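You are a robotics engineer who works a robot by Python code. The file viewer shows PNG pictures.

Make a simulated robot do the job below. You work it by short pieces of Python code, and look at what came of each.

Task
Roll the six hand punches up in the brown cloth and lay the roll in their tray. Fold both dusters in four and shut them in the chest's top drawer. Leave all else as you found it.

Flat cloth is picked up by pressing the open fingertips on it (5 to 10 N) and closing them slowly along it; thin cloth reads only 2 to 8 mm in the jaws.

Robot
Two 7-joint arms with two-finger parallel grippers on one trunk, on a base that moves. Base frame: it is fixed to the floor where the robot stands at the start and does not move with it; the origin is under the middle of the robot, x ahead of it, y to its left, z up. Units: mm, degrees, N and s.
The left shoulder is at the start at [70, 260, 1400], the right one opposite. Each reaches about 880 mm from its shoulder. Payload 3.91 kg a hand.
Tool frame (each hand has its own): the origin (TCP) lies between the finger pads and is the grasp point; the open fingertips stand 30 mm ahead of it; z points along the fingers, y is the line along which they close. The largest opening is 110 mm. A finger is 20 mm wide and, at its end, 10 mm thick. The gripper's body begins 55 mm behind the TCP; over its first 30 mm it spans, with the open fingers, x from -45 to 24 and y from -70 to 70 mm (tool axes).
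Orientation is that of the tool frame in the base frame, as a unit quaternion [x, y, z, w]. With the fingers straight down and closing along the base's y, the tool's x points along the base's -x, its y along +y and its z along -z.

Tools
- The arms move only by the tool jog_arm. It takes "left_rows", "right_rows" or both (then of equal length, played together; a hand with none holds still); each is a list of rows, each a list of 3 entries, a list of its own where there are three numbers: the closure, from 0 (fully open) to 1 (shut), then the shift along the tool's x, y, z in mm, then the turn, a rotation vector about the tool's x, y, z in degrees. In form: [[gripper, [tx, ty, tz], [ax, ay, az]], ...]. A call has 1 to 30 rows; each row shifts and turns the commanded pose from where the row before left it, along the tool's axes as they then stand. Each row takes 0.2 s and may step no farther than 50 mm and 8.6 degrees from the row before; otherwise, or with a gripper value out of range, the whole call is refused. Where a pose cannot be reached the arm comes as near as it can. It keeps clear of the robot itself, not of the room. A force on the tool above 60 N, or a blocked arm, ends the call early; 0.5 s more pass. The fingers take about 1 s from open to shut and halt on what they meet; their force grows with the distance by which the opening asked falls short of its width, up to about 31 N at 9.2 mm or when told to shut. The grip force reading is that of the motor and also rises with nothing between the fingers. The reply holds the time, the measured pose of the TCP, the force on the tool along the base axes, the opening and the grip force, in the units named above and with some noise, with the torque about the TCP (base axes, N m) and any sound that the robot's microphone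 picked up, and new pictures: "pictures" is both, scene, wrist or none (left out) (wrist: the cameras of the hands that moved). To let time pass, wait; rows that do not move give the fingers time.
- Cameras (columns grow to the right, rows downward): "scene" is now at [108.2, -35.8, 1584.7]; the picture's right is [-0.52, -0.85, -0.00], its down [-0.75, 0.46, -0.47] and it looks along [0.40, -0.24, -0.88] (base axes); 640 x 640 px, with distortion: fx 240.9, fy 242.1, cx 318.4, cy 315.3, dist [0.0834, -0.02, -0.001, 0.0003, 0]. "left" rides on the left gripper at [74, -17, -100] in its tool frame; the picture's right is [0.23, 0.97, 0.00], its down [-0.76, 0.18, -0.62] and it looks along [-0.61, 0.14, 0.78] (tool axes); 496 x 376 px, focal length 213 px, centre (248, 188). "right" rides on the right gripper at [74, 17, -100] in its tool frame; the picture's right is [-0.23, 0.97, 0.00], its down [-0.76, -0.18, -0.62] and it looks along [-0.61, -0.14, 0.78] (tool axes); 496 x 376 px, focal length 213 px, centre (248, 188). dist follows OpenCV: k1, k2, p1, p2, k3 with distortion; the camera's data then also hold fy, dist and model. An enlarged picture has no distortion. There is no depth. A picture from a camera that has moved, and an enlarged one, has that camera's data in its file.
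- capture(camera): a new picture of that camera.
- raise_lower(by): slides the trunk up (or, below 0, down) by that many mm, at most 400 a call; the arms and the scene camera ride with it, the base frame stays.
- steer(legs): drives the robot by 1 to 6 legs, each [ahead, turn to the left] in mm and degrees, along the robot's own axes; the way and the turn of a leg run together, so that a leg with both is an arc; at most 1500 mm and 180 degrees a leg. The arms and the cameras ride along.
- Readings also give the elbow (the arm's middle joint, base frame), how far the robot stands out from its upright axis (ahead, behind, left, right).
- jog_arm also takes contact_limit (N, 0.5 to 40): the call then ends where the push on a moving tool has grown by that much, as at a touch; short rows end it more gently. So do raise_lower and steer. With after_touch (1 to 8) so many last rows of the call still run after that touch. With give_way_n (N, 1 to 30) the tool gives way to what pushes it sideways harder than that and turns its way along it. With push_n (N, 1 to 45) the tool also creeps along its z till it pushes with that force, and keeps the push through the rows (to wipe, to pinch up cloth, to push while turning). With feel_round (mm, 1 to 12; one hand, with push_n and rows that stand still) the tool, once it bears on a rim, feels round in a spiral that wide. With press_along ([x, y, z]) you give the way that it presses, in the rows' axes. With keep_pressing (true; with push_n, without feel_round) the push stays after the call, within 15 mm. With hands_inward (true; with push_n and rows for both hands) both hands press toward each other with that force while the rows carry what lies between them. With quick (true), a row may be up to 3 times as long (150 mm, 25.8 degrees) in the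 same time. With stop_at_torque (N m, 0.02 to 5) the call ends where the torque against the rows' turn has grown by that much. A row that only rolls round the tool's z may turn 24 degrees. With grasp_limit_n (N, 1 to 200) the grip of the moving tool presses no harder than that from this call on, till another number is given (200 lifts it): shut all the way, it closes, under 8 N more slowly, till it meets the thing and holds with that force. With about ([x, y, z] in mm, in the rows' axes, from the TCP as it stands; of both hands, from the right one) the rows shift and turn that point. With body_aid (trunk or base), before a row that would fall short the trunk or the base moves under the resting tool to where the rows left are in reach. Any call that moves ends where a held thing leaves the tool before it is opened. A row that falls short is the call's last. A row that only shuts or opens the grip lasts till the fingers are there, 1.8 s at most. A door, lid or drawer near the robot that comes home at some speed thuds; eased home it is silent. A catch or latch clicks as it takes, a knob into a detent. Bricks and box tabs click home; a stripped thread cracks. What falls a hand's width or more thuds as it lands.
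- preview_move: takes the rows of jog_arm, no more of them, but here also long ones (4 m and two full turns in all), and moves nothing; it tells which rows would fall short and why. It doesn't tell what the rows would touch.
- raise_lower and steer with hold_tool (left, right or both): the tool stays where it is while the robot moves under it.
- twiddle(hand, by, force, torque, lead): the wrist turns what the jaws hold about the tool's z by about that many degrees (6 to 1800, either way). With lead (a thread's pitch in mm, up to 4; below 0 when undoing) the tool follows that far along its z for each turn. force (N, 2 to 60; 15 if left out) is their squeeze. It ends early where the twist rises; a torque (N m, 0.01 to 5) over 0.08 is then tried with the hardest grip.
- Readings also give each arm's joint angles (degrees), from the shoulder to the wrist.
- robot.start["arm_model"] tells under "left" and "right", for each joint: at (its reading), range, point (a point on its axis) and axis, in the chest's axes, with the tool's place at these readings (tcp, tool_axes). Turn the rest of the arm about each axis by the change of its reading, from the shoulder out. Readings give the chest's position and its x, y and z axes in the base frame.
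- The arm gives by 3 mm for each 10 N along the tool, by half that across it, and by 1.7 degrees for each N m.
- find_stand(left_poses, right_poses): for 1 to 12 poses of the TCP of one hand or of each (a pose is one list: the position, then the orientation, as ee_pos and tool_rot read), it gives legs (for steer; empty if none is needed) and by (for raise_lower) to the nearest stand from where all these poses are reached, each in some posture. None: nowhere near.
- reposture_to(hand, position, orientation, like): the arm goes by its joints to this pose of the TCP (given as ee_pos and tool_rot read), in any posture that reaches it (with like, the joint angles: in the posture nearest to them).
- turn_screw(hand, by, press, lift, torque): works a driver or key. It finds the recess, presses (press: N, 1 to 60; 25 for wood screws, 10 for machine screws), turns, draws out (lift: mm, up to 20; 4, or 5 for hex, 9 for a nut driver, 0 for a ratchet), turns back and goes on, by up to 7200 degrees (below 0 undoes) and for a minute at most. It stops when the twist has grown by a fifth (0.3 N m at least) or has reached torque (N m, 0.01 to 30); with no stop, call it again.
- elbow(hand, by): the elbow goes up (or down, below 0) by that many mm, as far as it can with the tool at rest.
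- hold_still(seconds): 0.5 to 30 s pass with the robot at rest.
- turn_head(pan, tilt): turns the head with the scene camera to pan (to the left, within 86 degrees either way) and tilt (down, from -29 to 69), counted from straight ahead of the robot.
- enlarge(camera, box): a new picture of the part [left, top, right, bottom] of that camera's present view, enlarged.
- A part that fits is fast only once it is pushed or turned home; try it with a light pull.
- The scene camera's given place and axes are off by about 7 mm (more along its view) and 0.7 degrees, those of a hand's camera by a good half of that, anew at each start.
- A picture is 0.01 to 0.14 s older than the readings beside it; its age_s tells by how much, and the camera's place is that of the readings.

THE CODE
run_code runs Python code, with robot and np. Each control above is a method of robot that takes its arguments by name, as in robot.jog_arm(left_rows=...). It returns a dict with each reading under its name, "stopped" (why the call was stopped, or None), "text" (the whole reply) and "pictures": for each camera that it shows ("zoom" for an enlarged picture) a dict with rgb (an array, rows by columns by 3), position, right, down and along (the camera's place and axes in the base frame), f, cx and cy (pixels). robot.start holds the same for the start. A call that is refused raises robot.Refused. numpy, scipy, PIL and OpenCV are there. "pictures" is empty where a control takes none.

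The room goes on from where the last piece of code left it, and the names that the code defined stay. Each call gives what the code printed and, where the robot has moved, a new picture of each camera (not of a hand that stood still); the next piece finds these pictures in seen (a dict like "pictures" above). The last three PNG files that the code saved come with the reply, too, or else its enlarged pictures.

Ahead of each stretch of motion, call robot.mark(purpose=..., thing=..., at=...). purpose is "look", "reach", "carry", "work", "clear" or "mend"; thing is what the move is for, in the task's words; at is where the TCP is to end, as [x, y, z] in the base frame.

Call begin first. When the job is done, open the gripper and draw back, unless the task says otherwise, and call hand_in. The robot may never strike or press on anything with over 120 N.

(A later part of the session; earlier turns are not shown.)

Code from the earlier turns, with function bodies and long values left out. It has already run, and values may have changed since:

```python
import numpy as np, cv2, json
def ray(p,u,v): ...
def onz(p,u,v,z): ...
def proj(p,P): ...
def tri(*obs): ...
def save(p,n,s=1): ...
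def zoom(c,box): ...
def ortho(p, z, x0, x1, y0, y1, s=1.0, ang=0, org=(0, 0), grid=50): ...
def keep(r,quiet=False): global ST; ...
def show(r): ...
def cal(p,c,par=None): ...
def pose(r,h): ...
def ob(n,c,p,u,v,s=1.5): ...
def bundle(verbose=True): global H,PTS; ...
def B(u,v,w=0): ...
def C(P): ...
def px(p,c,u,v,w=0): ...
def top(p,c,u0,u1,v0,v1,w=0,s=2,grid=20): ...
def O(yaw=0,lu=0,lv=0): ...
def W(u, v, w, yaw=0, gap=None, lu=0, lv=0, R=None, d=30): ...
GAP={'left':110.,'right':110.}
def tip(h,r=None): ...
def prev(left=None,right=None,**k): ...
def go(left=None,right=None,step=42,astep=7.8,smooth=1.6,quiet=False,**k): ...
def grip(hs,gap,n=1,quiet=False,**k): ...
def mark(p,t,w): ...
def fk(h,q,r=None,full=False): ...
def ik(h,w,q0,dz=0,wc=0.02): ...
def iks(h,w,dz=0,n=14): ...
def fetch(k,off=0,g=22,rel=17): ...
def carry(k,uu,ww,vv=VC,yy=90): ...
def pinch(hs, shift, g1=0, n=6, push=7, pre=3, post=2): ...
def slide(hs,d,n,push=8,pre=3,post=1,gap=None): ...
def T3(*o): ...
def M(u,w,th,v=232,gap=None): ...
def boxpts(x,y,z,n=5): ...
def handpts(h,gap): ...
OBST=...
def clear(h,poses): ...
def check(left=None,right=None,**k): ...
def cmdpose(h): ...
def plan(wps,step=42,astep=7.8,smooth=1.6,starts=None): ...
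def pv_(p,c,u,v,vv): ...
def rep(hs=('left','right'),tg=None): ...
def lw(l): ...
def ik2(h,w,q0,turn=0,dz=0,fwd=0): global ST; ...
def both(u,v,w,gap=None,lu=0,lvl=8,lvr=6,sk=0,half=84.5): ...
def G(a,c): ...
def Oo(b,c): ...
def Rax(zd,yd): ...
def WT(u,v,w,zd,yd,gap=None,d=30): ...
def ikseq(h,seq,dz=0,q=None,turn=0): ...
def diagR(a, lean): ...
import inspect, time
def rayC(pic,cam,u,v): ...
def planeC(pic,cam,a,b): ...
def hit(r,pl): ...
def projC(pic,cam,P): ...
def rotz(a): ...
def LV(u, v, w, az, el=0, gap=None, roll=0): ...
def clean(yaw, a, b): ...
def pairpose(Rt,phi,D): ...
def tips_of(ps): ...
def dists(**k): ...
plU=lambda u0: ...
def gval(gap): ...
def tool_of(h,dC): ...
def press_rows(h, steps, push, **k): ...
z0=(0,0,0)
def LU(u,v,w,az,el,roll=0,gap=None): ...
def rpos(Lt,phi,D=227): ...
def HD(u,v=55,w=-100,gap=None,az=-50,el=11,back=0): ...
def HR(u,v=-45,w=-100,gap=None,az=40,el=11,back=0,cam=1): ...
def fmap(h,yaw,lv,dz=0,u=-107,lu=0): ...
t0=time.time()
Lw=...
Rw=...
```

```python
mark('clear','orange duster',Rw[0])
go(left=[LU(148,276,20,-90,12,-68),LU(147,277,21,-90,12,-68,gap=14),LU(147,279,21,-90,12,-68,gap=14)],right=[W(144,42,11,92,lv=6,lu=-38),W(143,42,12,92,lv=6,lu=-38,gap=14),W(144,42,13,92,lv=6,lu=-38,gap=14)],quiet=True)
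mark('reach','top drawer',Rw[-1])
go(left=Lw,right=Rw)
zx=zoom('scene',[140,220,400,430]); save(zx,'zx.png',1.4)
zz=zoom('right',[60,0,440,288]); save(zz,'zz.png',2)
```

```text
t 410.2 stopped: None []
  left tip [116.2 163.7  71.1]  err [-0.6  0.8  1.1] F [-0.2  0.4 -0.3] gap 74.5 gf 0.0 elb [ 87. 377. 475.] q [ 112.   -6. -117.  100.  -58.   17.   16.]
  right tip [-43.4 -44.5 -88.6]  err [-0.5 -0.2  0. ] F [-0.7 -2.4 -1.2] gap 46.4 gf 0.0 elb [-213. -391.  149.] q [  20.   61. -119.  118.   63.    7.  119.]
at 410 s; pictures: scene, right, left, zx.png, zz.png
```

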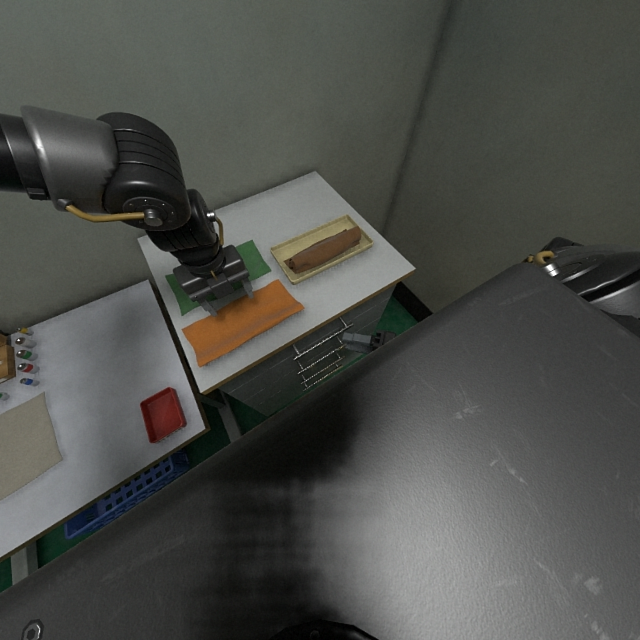

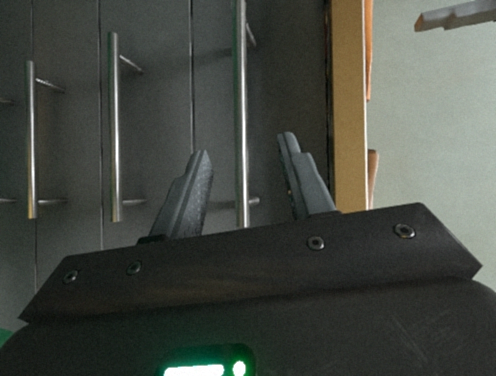

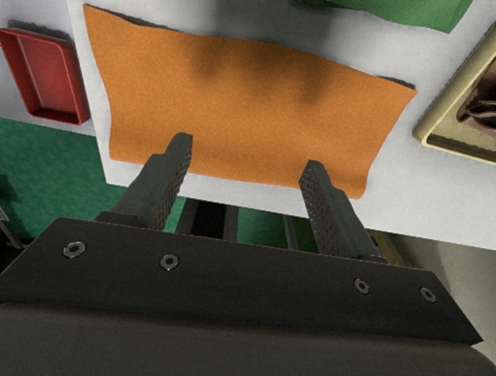

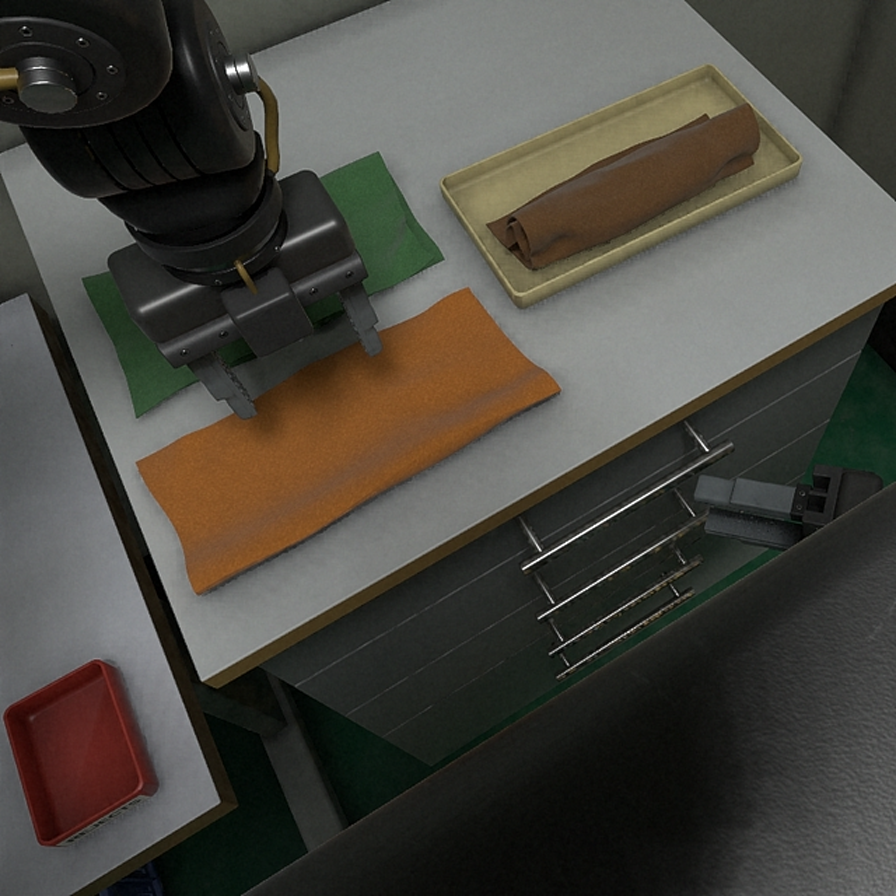

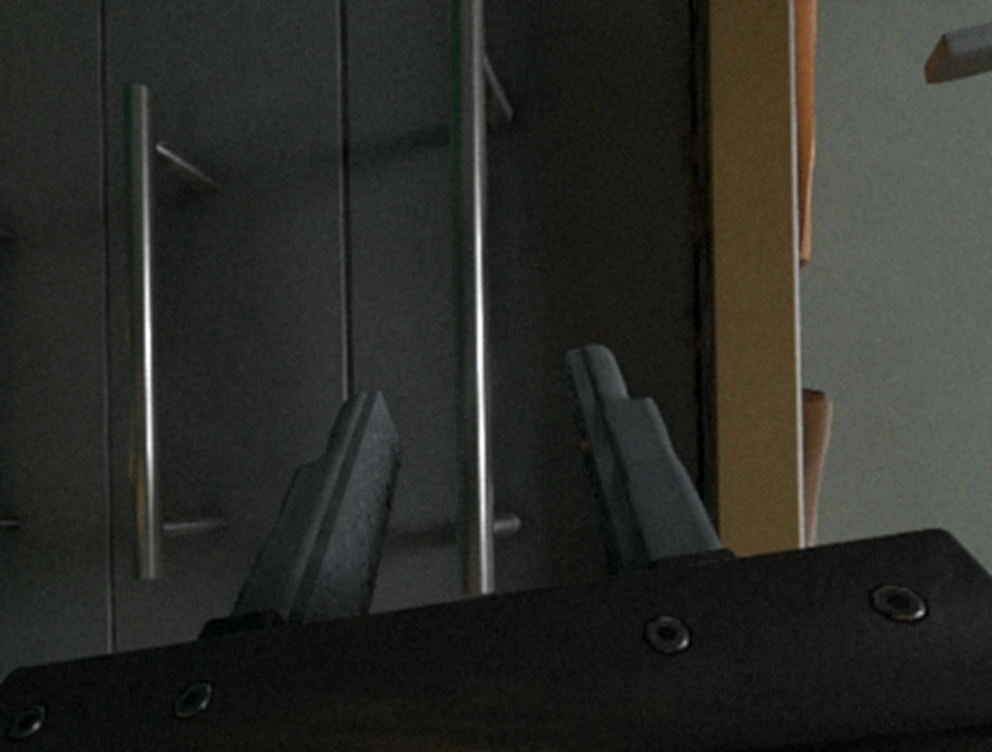

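```python
pl=planeC(zz,'right',(467/2,0),(480/2,590/2))
for p in [(524,569),(733,447),(630,507)]:
    print('bar',hit(rayC(zx,'scene',p[0]/1.4,p[1]/1.4),pl).round(1))
print('post L',T3(('scene',zx,522/1.4,520/1.4),('right',zz,510/2,118/2)))
print('post R',T3(('scene',zx,688/1.4,424/1.4),('right',zz,515/2,523/2)))
print('bar2 L',T3(('scene',zx,539/1.4,618/1.4),('right',zz,138/2,85/2)))
l=seen['left']
for p in [(83,4),(417,92),(366,199),(111,159),(250,38),(240,182)]:
    print(p,np.round(px(l,'left',p[0],p[1],2),0))
```

```text
bar [  -6.8   98.9 -104.1]
bar [  -9.9  -99.2 -102.8]
bar [  -8.2    1.8 -103.5]
post L (array([  28.4,   80. , -100.5]), [0.8, 0.8])
post R (array([  27.4,  -79.3, -101.2]), [0.3, 0.3])
bar2 L (array([  -9.4,  100.4, -244.8]), [2.7, 2.7])
(83, 4) [169. 295.   2.]
(417, 92) [173.  31.   2.]
(366, 199) [54.  5.  2.]
(111, 159) [ 43. 296.   2.]
(250, 38) [177. 179.   2.]
(240, 182) [ 44. 159.   2.]
at 410 s; pictures: none, as the robot has not moved
```

```python
def HR(u,v=-15,w=-102.5,gap=None,az=40,el=14,back=0):
    z=rotz(az)@np.array([np.cos(np.radians(el)),0,-np.sin(np.radians(el))])
    y=np.cross(z,[0,1,0]); y/=np.linalg.norm(y)
    if y[2]<0: y=-y
    return WT(*(np.array([u,v,w])-z*back),z,y,gap,d=8)
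Rw=[HR(-8,gap=40,back=35),HR(-8,gap=36)]
check(right=Rw+[HR(-300)],step=25)
```

```text
right near: {('fin', 'body'): (17, 4), ('body', 'top'): (19, 4)}
17 rows: every row is in reach
at 410 s; pictures: scene
```

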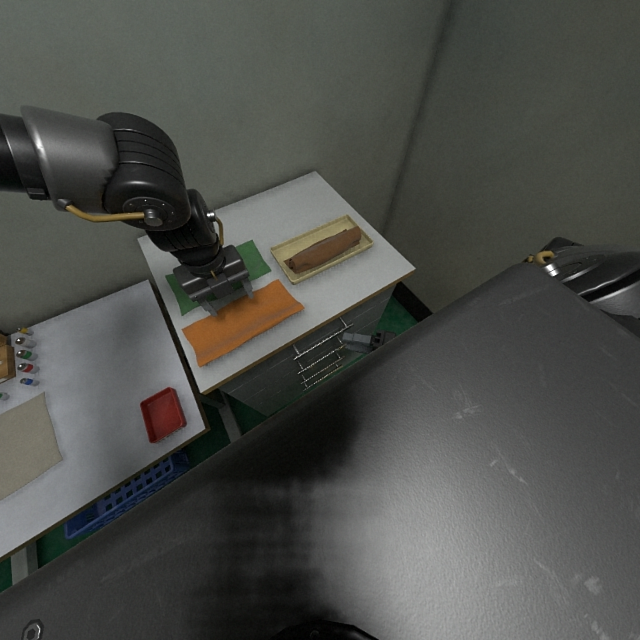

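```python
mark('reach','top drawer',Rw[-1])
go(right=Rw,step=22); grip(['right'],0)
print(ST['text'][:900])
```

```text
t 411.6 stopped: None []
  right tip [   9.3   -1.1 -108.4]  err [ 1.   0.1 -0.6] F [-0.7 -2.4 -1.4] gap 35.5 gf 0.1 elb [-178. -360.  118.] q [  25.   53. -116.  113.   59.   -1.  133.]
t 412.6 stopped: None []
  right tip [   9.4   -1.3 -109. ]  F [-0.1 -3.7 -1.2] gap 11.7 gf 31.3 elb [-179. -360.  118.] q [  25.   53. -116.  113.   59.   -1.  134.]
time_s: 412.6
left_ee_pos: [574.3, -125.0, 1001.0]
left_tool_rot: [0.996, -0.094, -0.003, 0.001]
left_contact_force: [-0.2, 0.4, -0.2]
left_mean force: [-0.22, 0.36, -0.25]
left_ft_torque: [-0.08, -0.03, 0.01]
left_finger_gap: 74.5
left_finger_force: 0.1
left_joint angles: [112.5, -6.4, -117.7, 99.9, -56.4, 17.2, 16.4]
left_elbow: [584.0, 90.0, 1378.0]
right_ee_pos: [413.1, -280.8, 798.3]
right_tool_rot: [0.463, 0.637, 0.56, 0.256]
right_contact_force: [-0.8, -3.6, -1.2]
right_mean force: [-1.28, -2.23, -1.16]
right_ft_torque: [0.21, -0.31, 0.11]
right_finger_gap: 11.7
right_finger_force: 31.3
right_joint angles: [24.9, 53.3, -115.5, 112.9, 58.9, -0.7, 133.5]
right_elbow: [187.0, -584.0, 1018.0]
right joints allow a turn about the tool's z of: [40.0, -310.0]
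trunk travel left (down, up): [-758.0, 182.0]
robot x, y, heading: [133.7, -13.7, -10.9]
stands out: [550.0, 280.0, 320.0, 620.0]
c
at 413 s; pictures: scene, right
```

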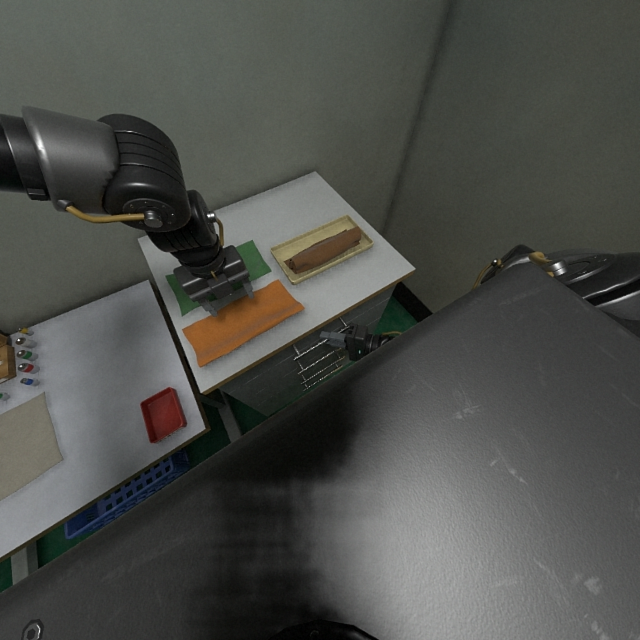

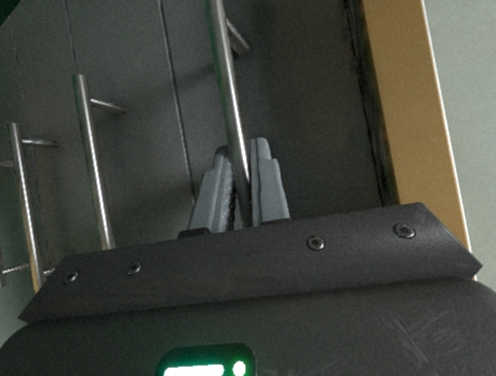

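```python
def pull(h,total,step,first=(),**k):
    ds=list(first); rest=abs(total)-sum(ds); n=int(np.ceil(rest/step)); ds+= [rest/n]*n
    rows=[[gval(GAP[h]),[float(x) for x in tool_of(h,(np.sign(total)*x,0,0))],[0,0,0]] for x in ds]
    r=robot.jog_arm(**{h+'_rows':rows},**k); keep(r,True); rep([h]); return r
mark('work','top drawer',HR(-270))
r=pull('right',-200,16,first=(3,5,8,12),give_way_n=6)
print([x for x in r['text'].split('\n') if 'sound' in x or 'heard' in x or 'stop' in x])
zx=zoom('scene',[180,250,460,500]); save(zx,'zx.png',1.4)
```

```text
t 416.1 stopped: None []
  right tip [-190.6   -1.5 -109. ]  F [ 1.6 -4.2 -7.1] gap 11.7 gf 31.4 elb [-299. -352.   94.] q [  -3.   52. -118.  113.   74.   17.  115.]
[]
at 416 s; pictures: scene, right, zx.png
```

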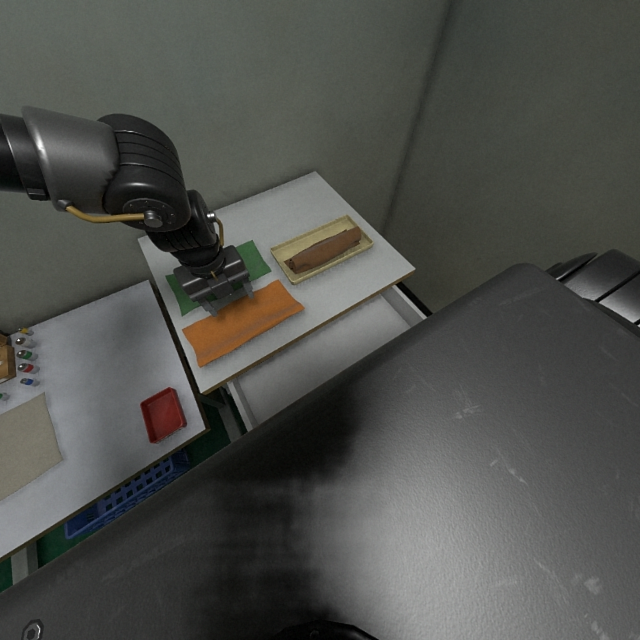

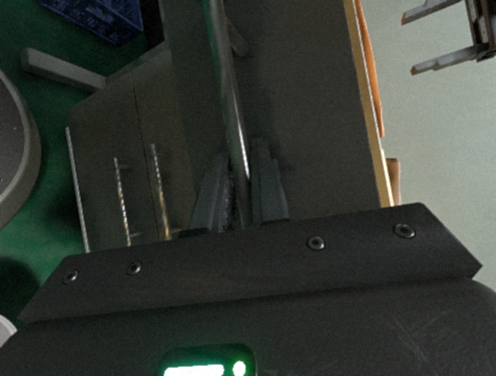

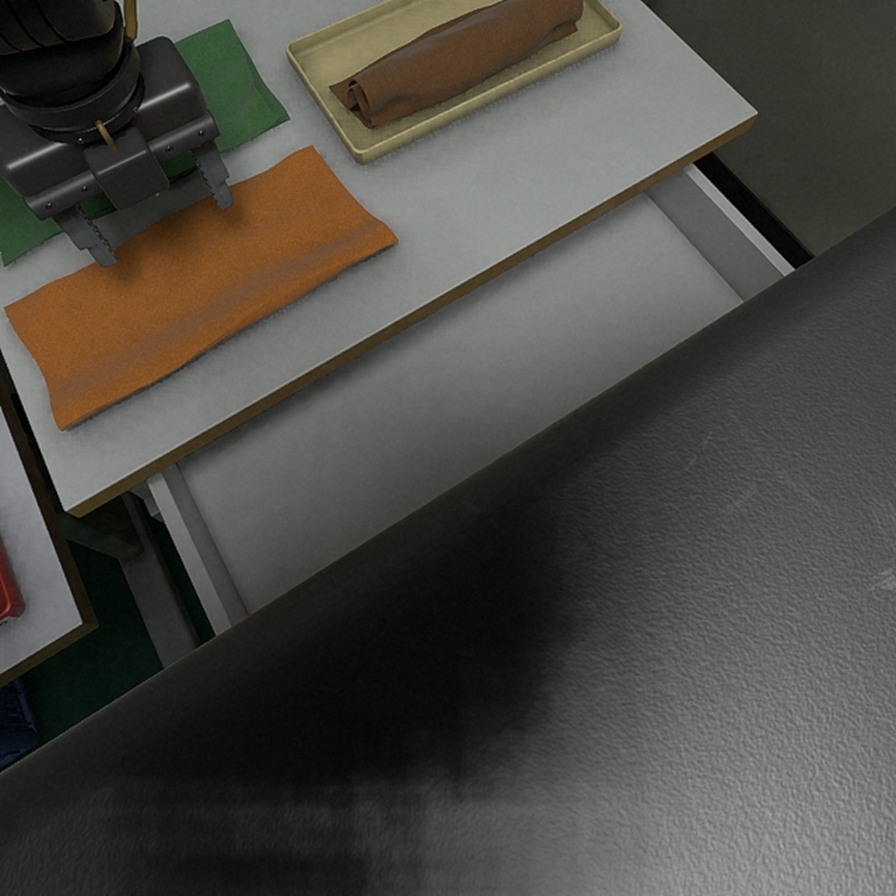

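```python
r=pull('right',-70,10,give_way_n=6,contact_limit=12)
zx=zoom('scene',[180,250,460,500]); save(zx,'zx.png',1.4)
for nm,p,ws in [('L top in',(165,480),(-45,-55,-65)),('L top in2',(232,625),(-45,-55,-65)),('L floor',(180,470),(-150,-160,-165)),('L floor2',(247,615),(-150,-160,-165)),('R top in',(686,170),(-45,-55,-65)),('R floor',(650,195),(-150,-160,-165)),('R floor2',(745,300),(-150,-160,-165))]:
    print(nm,[np.round(px(zx,'scene',p[0]/1.4,p[1]/1.4,w_)[:2],0) for w_ in ws])
```

```text
t 419.3 stopped: None []
  right tip [-258.9   -1.6 -109. ]  F [ 2.7 -4.4 -7. ] gap 11.7 gf 30.8 elb [-344. -339.   90.] q [ -13.   49. -118.  108.   78.   23.  114.]
L top in [array([  3., 252.]), array([  7., 254.]), array([ 11., 256.])]
L top in2 [array([-110.,  253.]), array([-109.,  254.]), array([-107.,  256.])]
L floor [array([ 45., 257.]), array([ 49., 258.]), array([ 51., 259.])]
L floor2 [array([-90., 258.]), array([-88., 260.]), array([-87., 260.])]
R top in [array([   7., -244.]), array([  11., -251.]), array([  15., -258.])]
R floor [array([  45., -264.]), array([  49., -270.]), array([  51., -273.])]
R floor2 [array([ -97., -264.]), array([ -95., -270.]), array([ -94., -273.])]
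at 419 s; pictures: scene, right, zx.png
```

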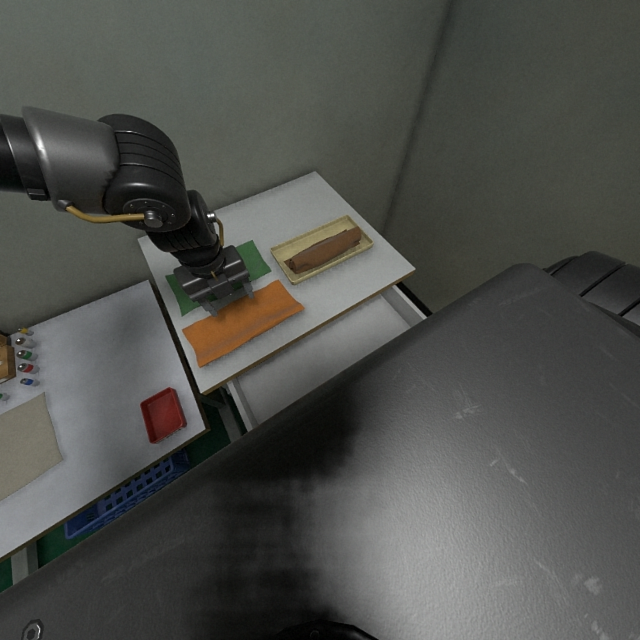

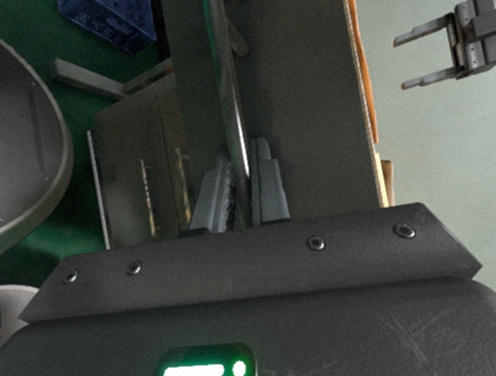

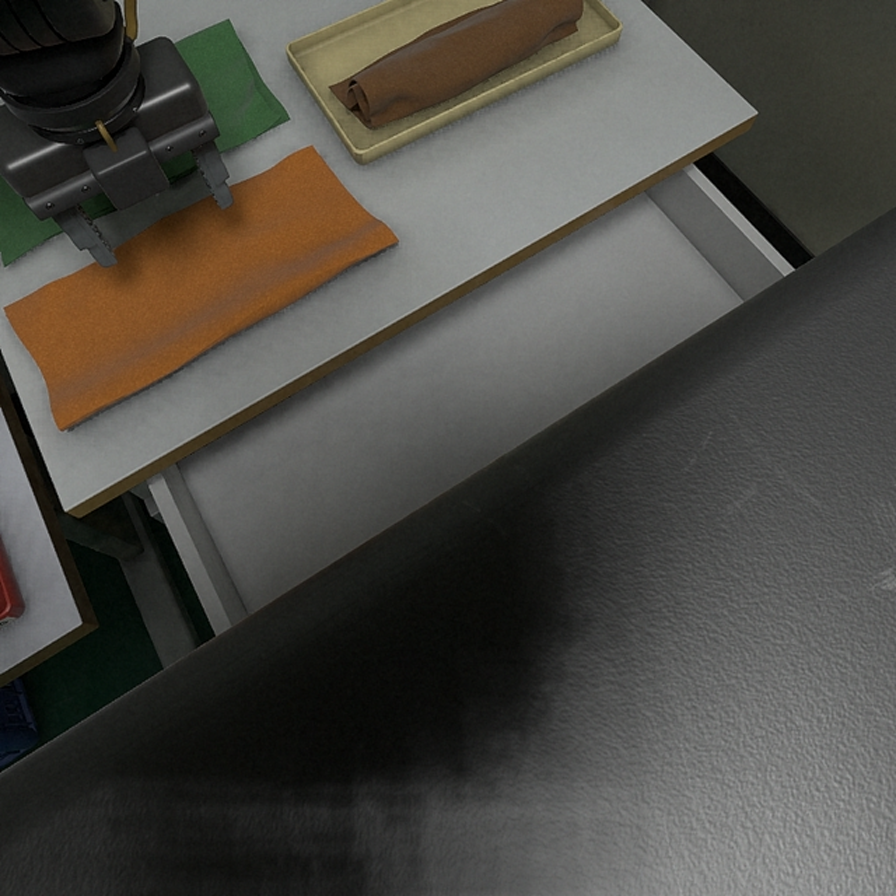

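```python
l=robot.capture(camera='left')['pictures']['left']
zs=zoom('scene',[170,265,320,380]); save(zs,'zs.png',1.4)
zl=zoom('left',[70,0,430,210]); save(zl,'zl.png',2)
```

```text
at 419 s; pictures: zs.png, zl.png
```

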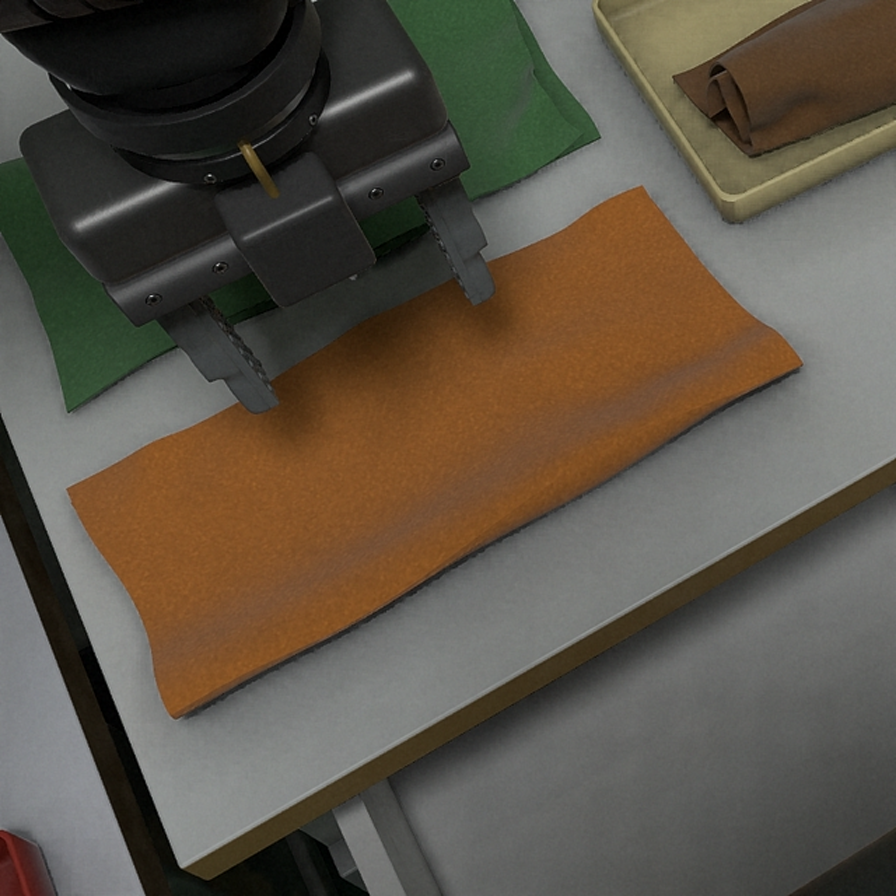

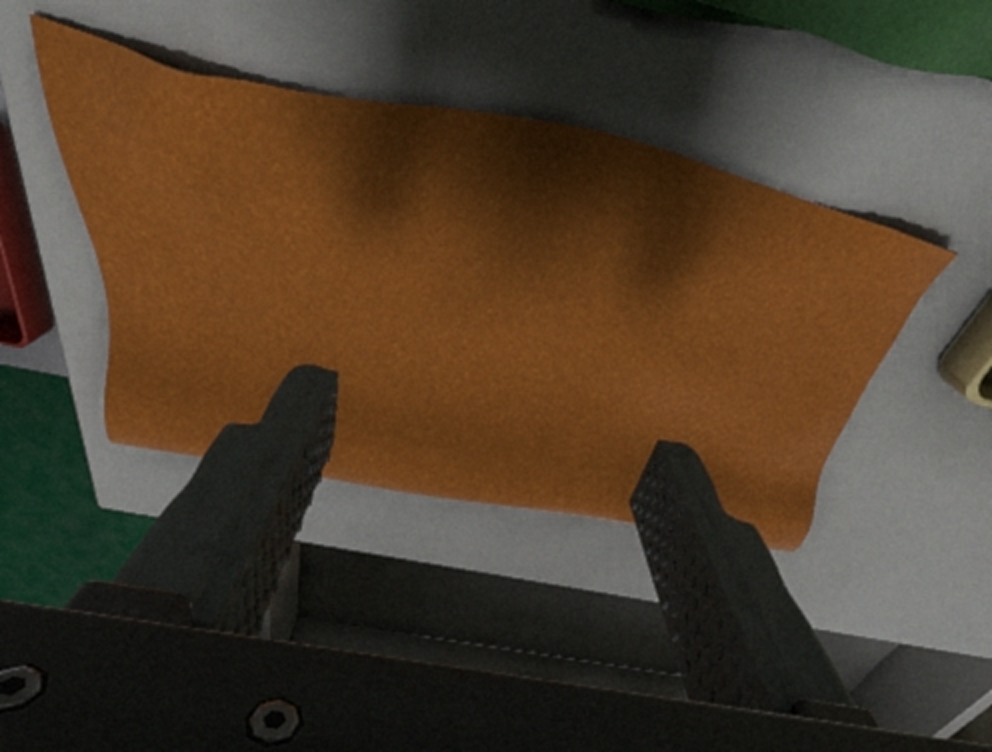

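```python
cs=[T3(('scene',zs,a[0]/1.4,a[1]/1.4),('left',zl,b[0]/2,b[1]/2)) for a,b in [((67,490),(31,15)),((642,185),(957,253)),((802,365),(797,549)),((172,716),(110,441))]]
for c_ in cs: print(c_)
P=np.array([c_[0] for c_ in cs]); print(P.mean(0), (P[0]+P[1])/2,(P[2]+P[3])/2)
ax=(P[1]+P[2]-P[0]-P[3]); print(np.degrees(np.arctan2(ax[0],-ax[1])))
```

```text
(array([168.6, 295.5,   1.4]), [0.1, 0.1])
(array([173.4,  32.3,   5.7]), [0.4, 0.4])
(array([55.9, 18.9,  8.3]), [1.6, 1.6])
(array([ 50.3, 289.1,  13.5]), [0.5, 0.5])
[112.  158.9   7.2] [171.  163.9   3.5] [ 53.1 154.   10.9]
1.1169865311886984
at 419 s; pictures: none, as the robot has not moved
```

```python
Lw=[W(109,159,14,-178,gap=78),W(109,159,-3,-178,gap=78)]
mark('reach','orange duster',Lw[-1])
go(left=Lw[:1],step=30,quiet=True); go(left=Lw[1:],step=7)
mark('work','orange duster',Lw[-1])
steps=[(78,z0)]*3+[(g,z0) for g in (68,58,48,38,28,18,9,0)]+[(0,z0)]*2
r=press_rows('left',steps,10)
zs=zoom('scene',[170,255,320,385]); save(zs,'zs.png',1.4)
zl=zoom('left',[70,0,430,250]); save(zl,'zl.png',2)
```

```text
t 422.4 stopped: None []
  left tip [109.2 159.3  -2.2]  err [-0.1  0.2  0.8] F [0.2 0.2 0.8] gap 77.2 gf 0.1 elb [ 99. 359. 421.] q [ 104.   -9. -122.   98.  -55.    9.   18.]
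t 427.4 stopped: None []
  left tip [108.8 159.5  -2.7]  F [-1.5  2.1 10.4] gap 3.5 gf 31.3 elb [ 98. 360. 420.] q [ 104.   -9. -122.   97.  -55.    9.   18.]
at 427 s; pictures: scene, left, zs.png, zl.png
```

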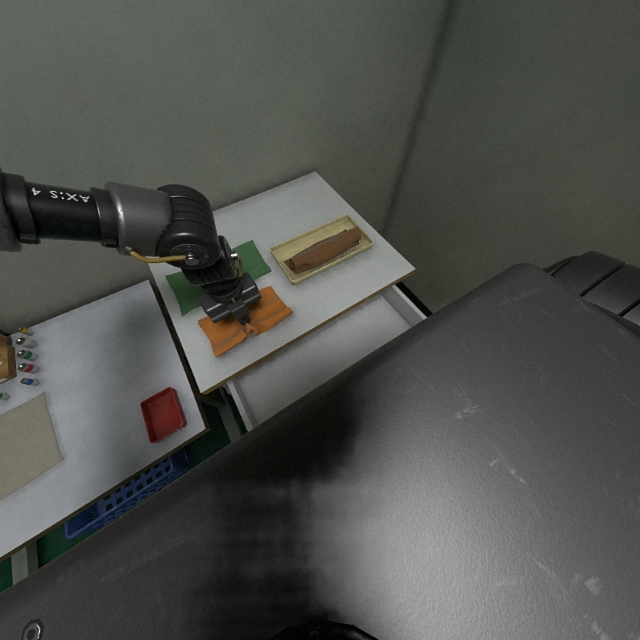

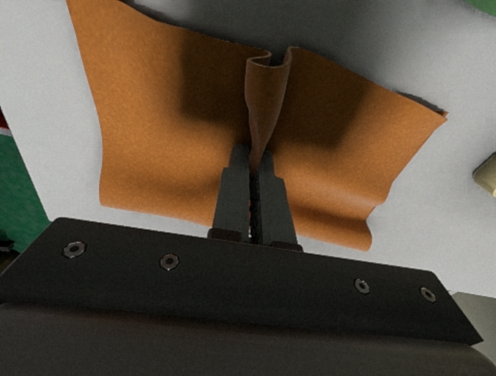

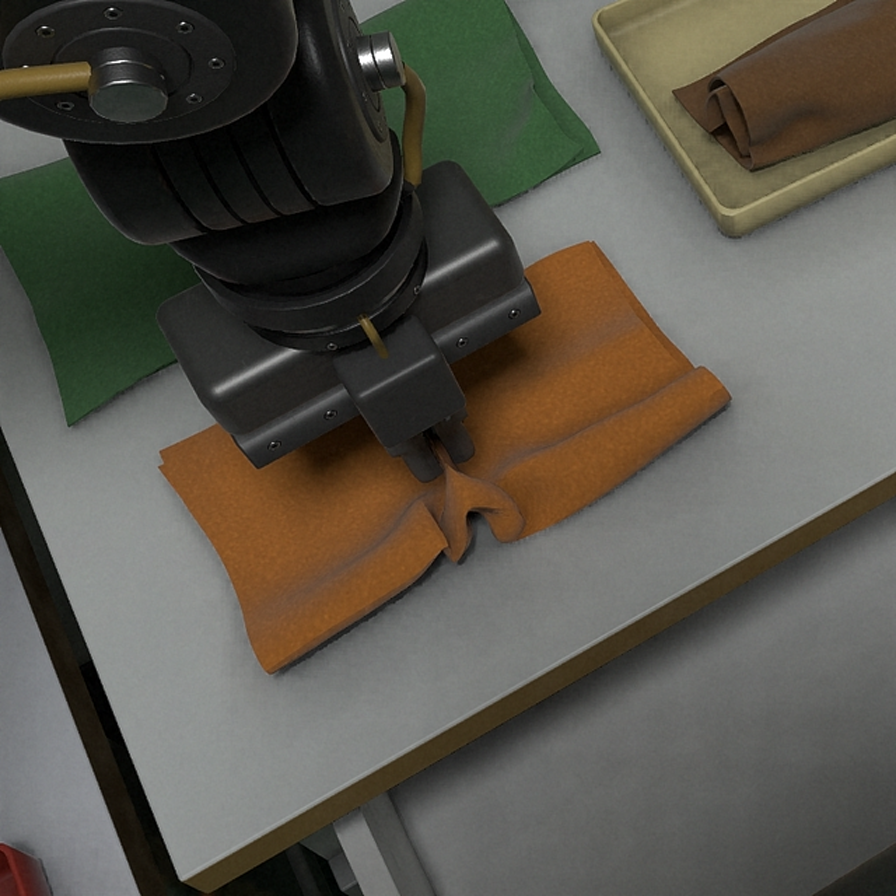

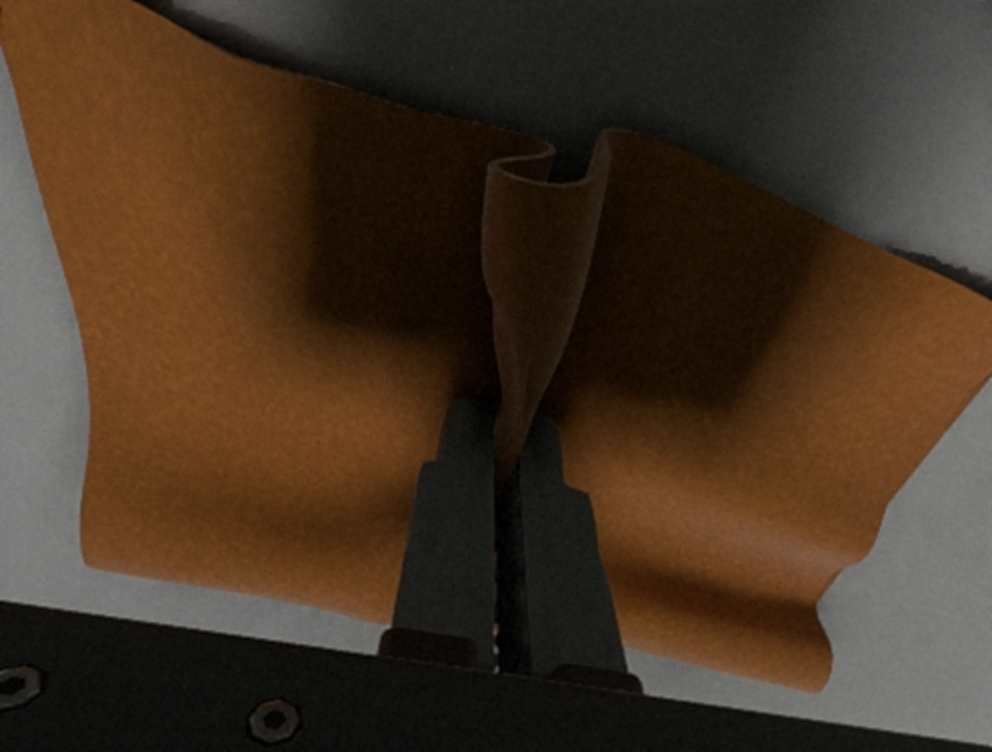

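```python
mark('carry','orange duster',W(-115,-70,-125,-180))
go(left=[W(109,159,40,-178),W(105,159,122,-180)],step=18)
zs=zoom('scene',[140,220,320,400]); save(zs,'zs.png',1.4)
zr=zoom('right',[340,0,496,150]); save(zr,'zr.png',2)
```

```text
t 429.6 stopped: None []
  left tip [105.1 158.6 121.4]  err [ 0.3 -0.4 -0.6] F [-0.4  0.3 -0.5] gap 3.5 gf 30.9 elb [ 74. 382. 510.] q [ 117.   -5. -112.  102.  -60.   22.   18.]
at 430 s; pictures: scene, left, zs.png, zr.png
```

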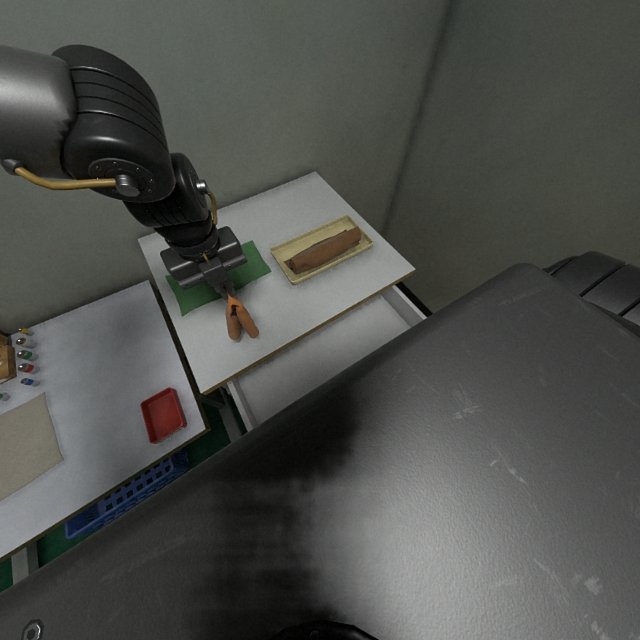

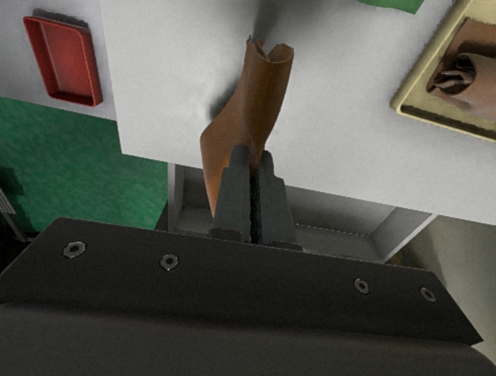

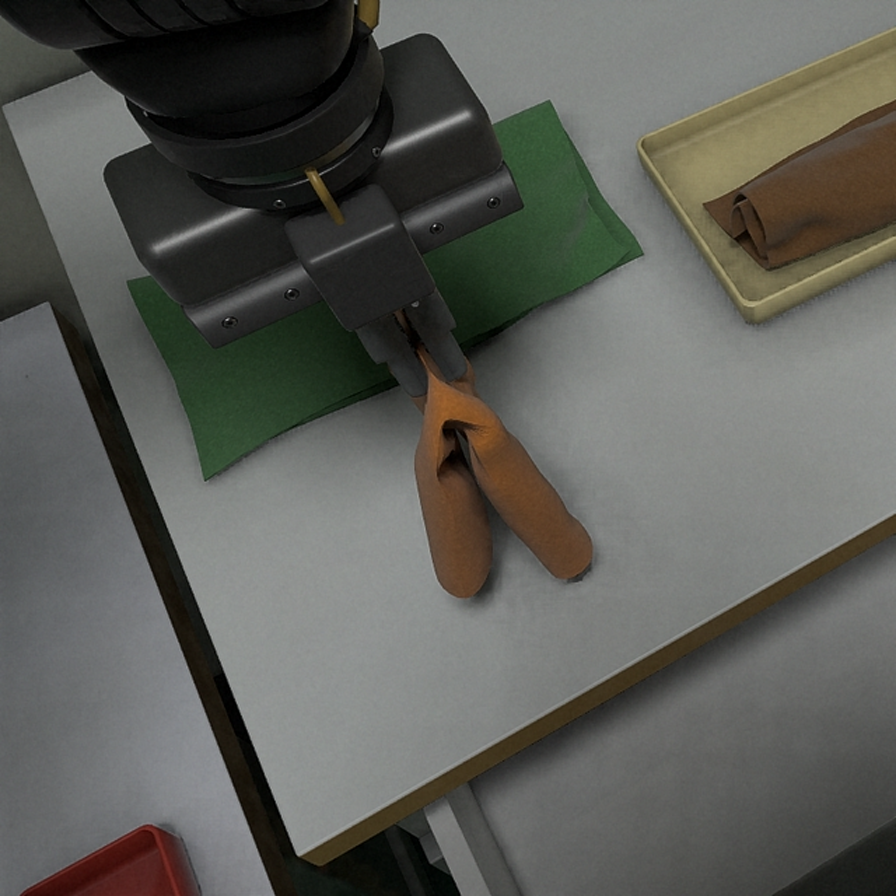

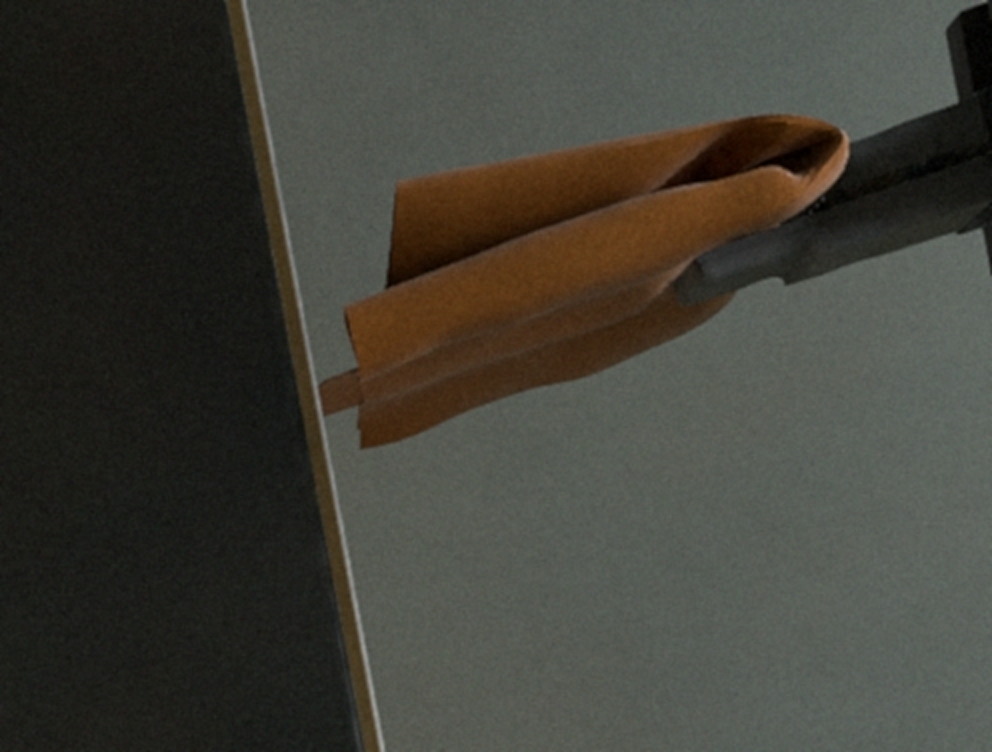

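```python
zl=zoom('left',[150,140,450,290]); 
im=zl['rgb'].astype(float); zl2=dict(zl); zl2['rgb']=np.clip((im/255)**0.6*255*1.2,0,255).astype(np.uint8); save(zl2,'zl.png',2)
zx=zoom('scene',[180,250,460,500]); save(zx,'zx.png',1.4)
```

```text
at 431 s; pictures: zl.png, zx.png
```

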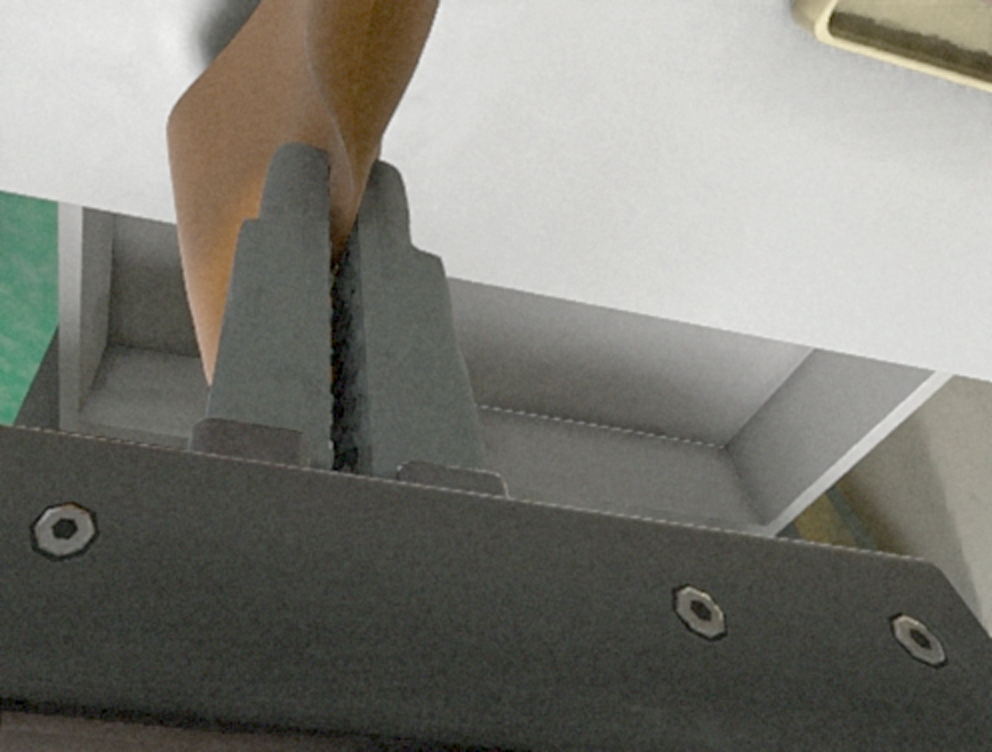

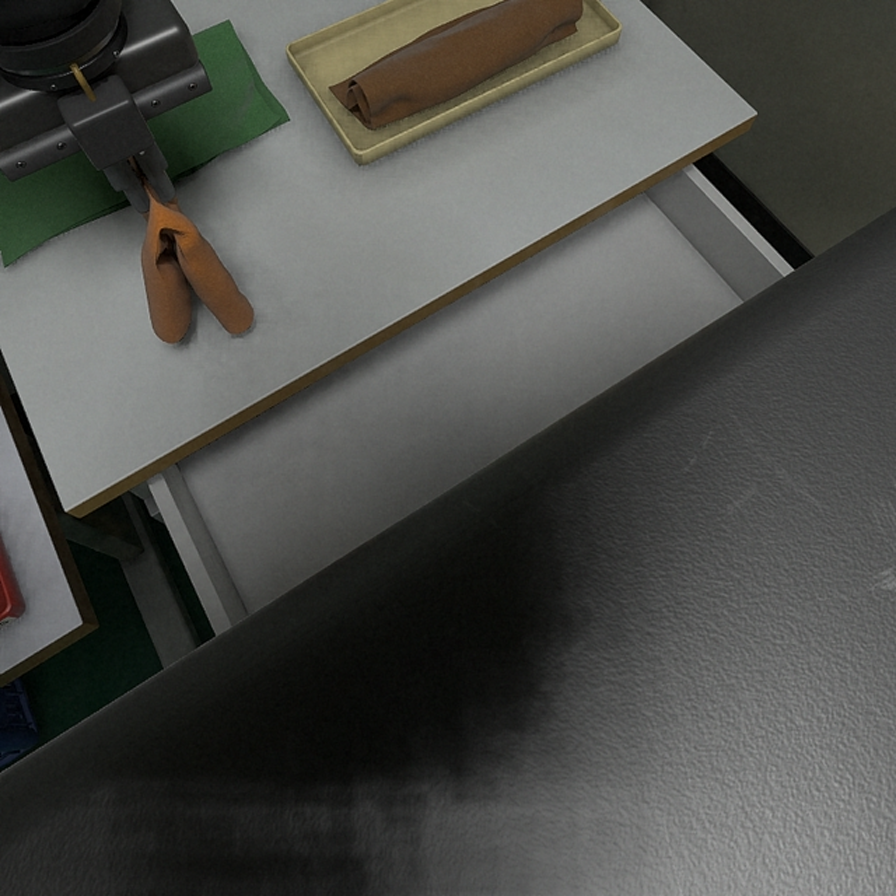

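```python
def xline(sa,sb,pts):
    pl=planeC(zx,'scene',(sa[0]/1.4,sa[1]/1.4),(sb[0]/1.4,sb[1]/1.4))
    return [hit(rayC(zl,'left',p[0]/2,p[1]/2),pl).round(0) for p in pts]
print('R floor',xline((650,195),(745,300),[(812,350),(722,447)]))
print('L floor',xline((180,470),(247,615),[(114,218),(107,346)]))
print('R top in',xline((685,170),(786,274),[(935,373),(768,528)]))
print('L top in',xline((163,475),(232,625),[(82,212),(80,408)]))
```

```text
R floor [array([ -95., -256., -136.]), array([-211., -255., -136.])]
L floor [array([-120.,  261., -168.]), array([-287.,  269., -208.])]
R top in [array([ -41., -255.,  -60.]), array([-209., -255.,  -58.])]
L top in [array([-39., 254., -56.]), array([-221.,  259.,  -81.])]
at 431 s; pictures: none, as the robot has not moved
```

```python
OBST.update({'dfloor':((-238,30),(-270,270),(-172,-136)),'dL':((-238,30),(255,270),(-172,-59)),'dR':((-238,30),(-270,-255),(-172,-59)),'dfront':((-240,-212),(-295,295),(-172,-31))})
Lw=[W(-10,125,128,-180,lv=-20),W(-100,30,112,-180,lv=-40),W(-116,-90,25,-180,lv=-46),W(-116,-132,-42,-180,lv=-46),W(-116,-102,-88,-180,lv=-44),W(-116,-66,-118,-180,lv=-42)]
check(left=Lw,step=26,astep=6)
```

```text
left near: {('cam', 'top'): (21, 24), ('fin', 'dfloor'): (11, 24)}
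24 rows: every row is in reach
at 431 s; pictures: scene
```

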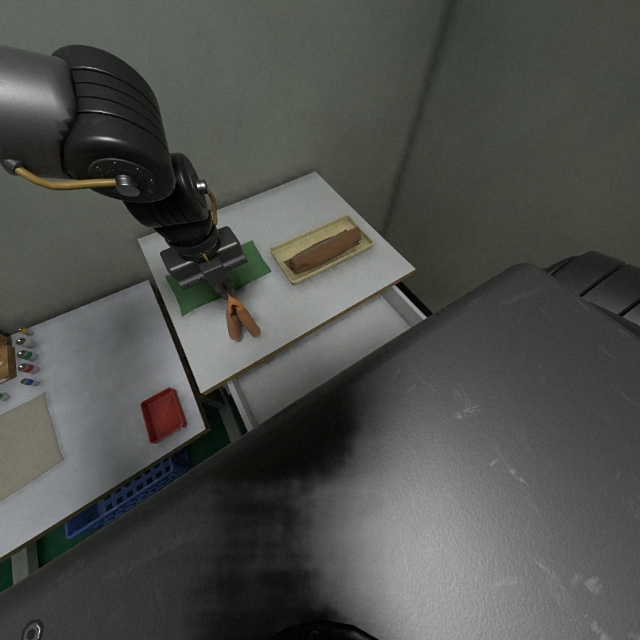

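```python
go(left=Lw[:4],step=28,astep=6)
zx=zoom('scene',[280,250,450,420]); save(zx,'zx.png',1.4)
```

```text
t 435.4 stopped: None []
  left tip [-115.7 -132.   -43.2]  err [ 0.3  0.  -1.2] F [-0.4  0.2 -0.1] gap 3.5 gf 30.8 elb [ 28. 285. 170.] q [  60.  -21. -106.   95.  -34.  -40.   -3.]
at 436 s; pictures: scene, left, zx.png
```

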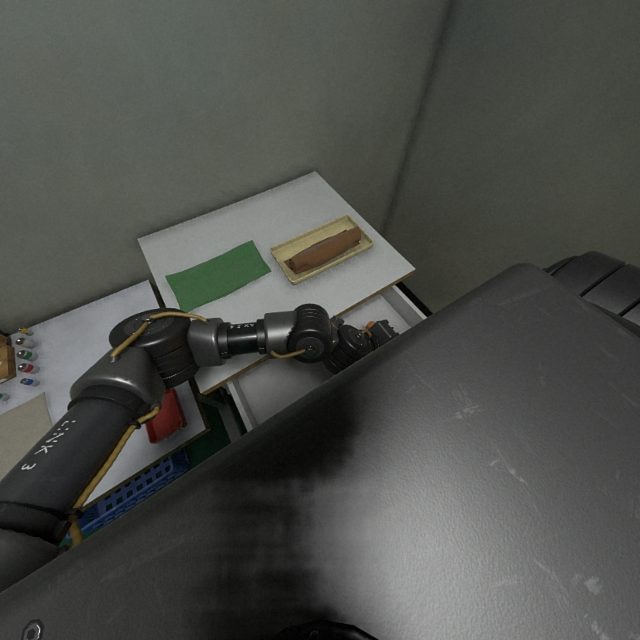

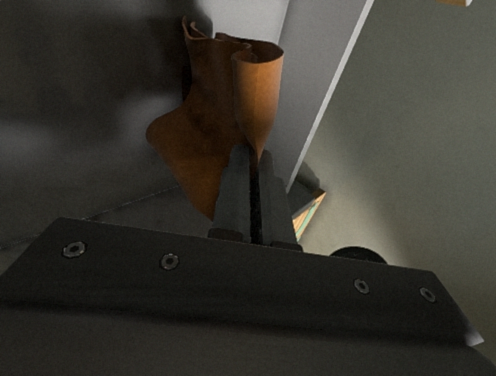

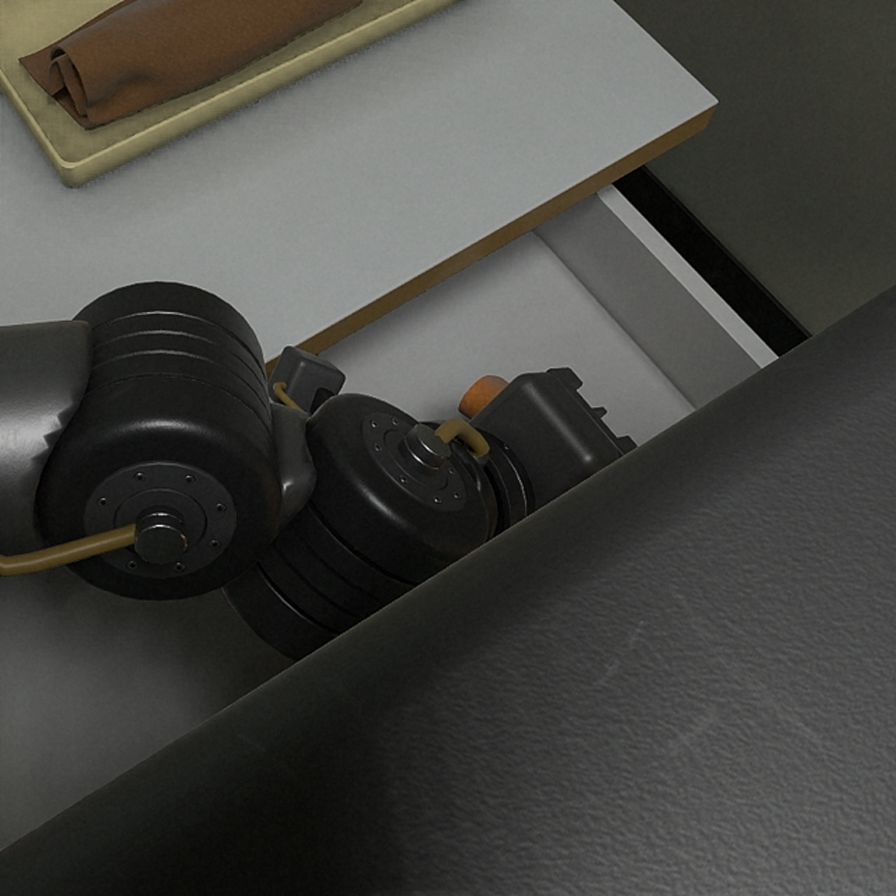

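```python
Lw=[W(-116,-108,-56,-180,lv=-46),W(-116,-76,-92,-180,lv=-45),W(-116,-56,-116,-180,lv=-44)]
check(left=Lw,step=15)
mark('carry','orange duster',Lw[-1])
go(left=Lw,step=15)
def bright(p,g=0.6,k=1.1):
    q=dict(p); q['rgb']=np.clip((p['rgb']/255.)**g*255*k,0,255).astype(np.uint8); return q
zl=zoom('left',[80,0,400,250]); save(bright(zl),'zl.png',2)
zx=zoom('scene',[280,250,450,420]); save(zx,'zx.png',1.4)
```

```text
left near: {('cam', 'top'): (21, 9), ('fin', 'dfloor'): (13, 9)}
9 rows: every row is in reach
t 437.7 stopped: None []
  left tip [-115.9  -55.4 -115.5]  err [0.1 0.5 0.5] F [-0.3  0.4 -0.2] gap 3.5 gf 30.8 elb [ 31. 353. 130.] q [  55.  -10. -115.  101.  -22.  -42.  -13.]
at 438 s; pictures: scene, left, zl.png, zx.png
```

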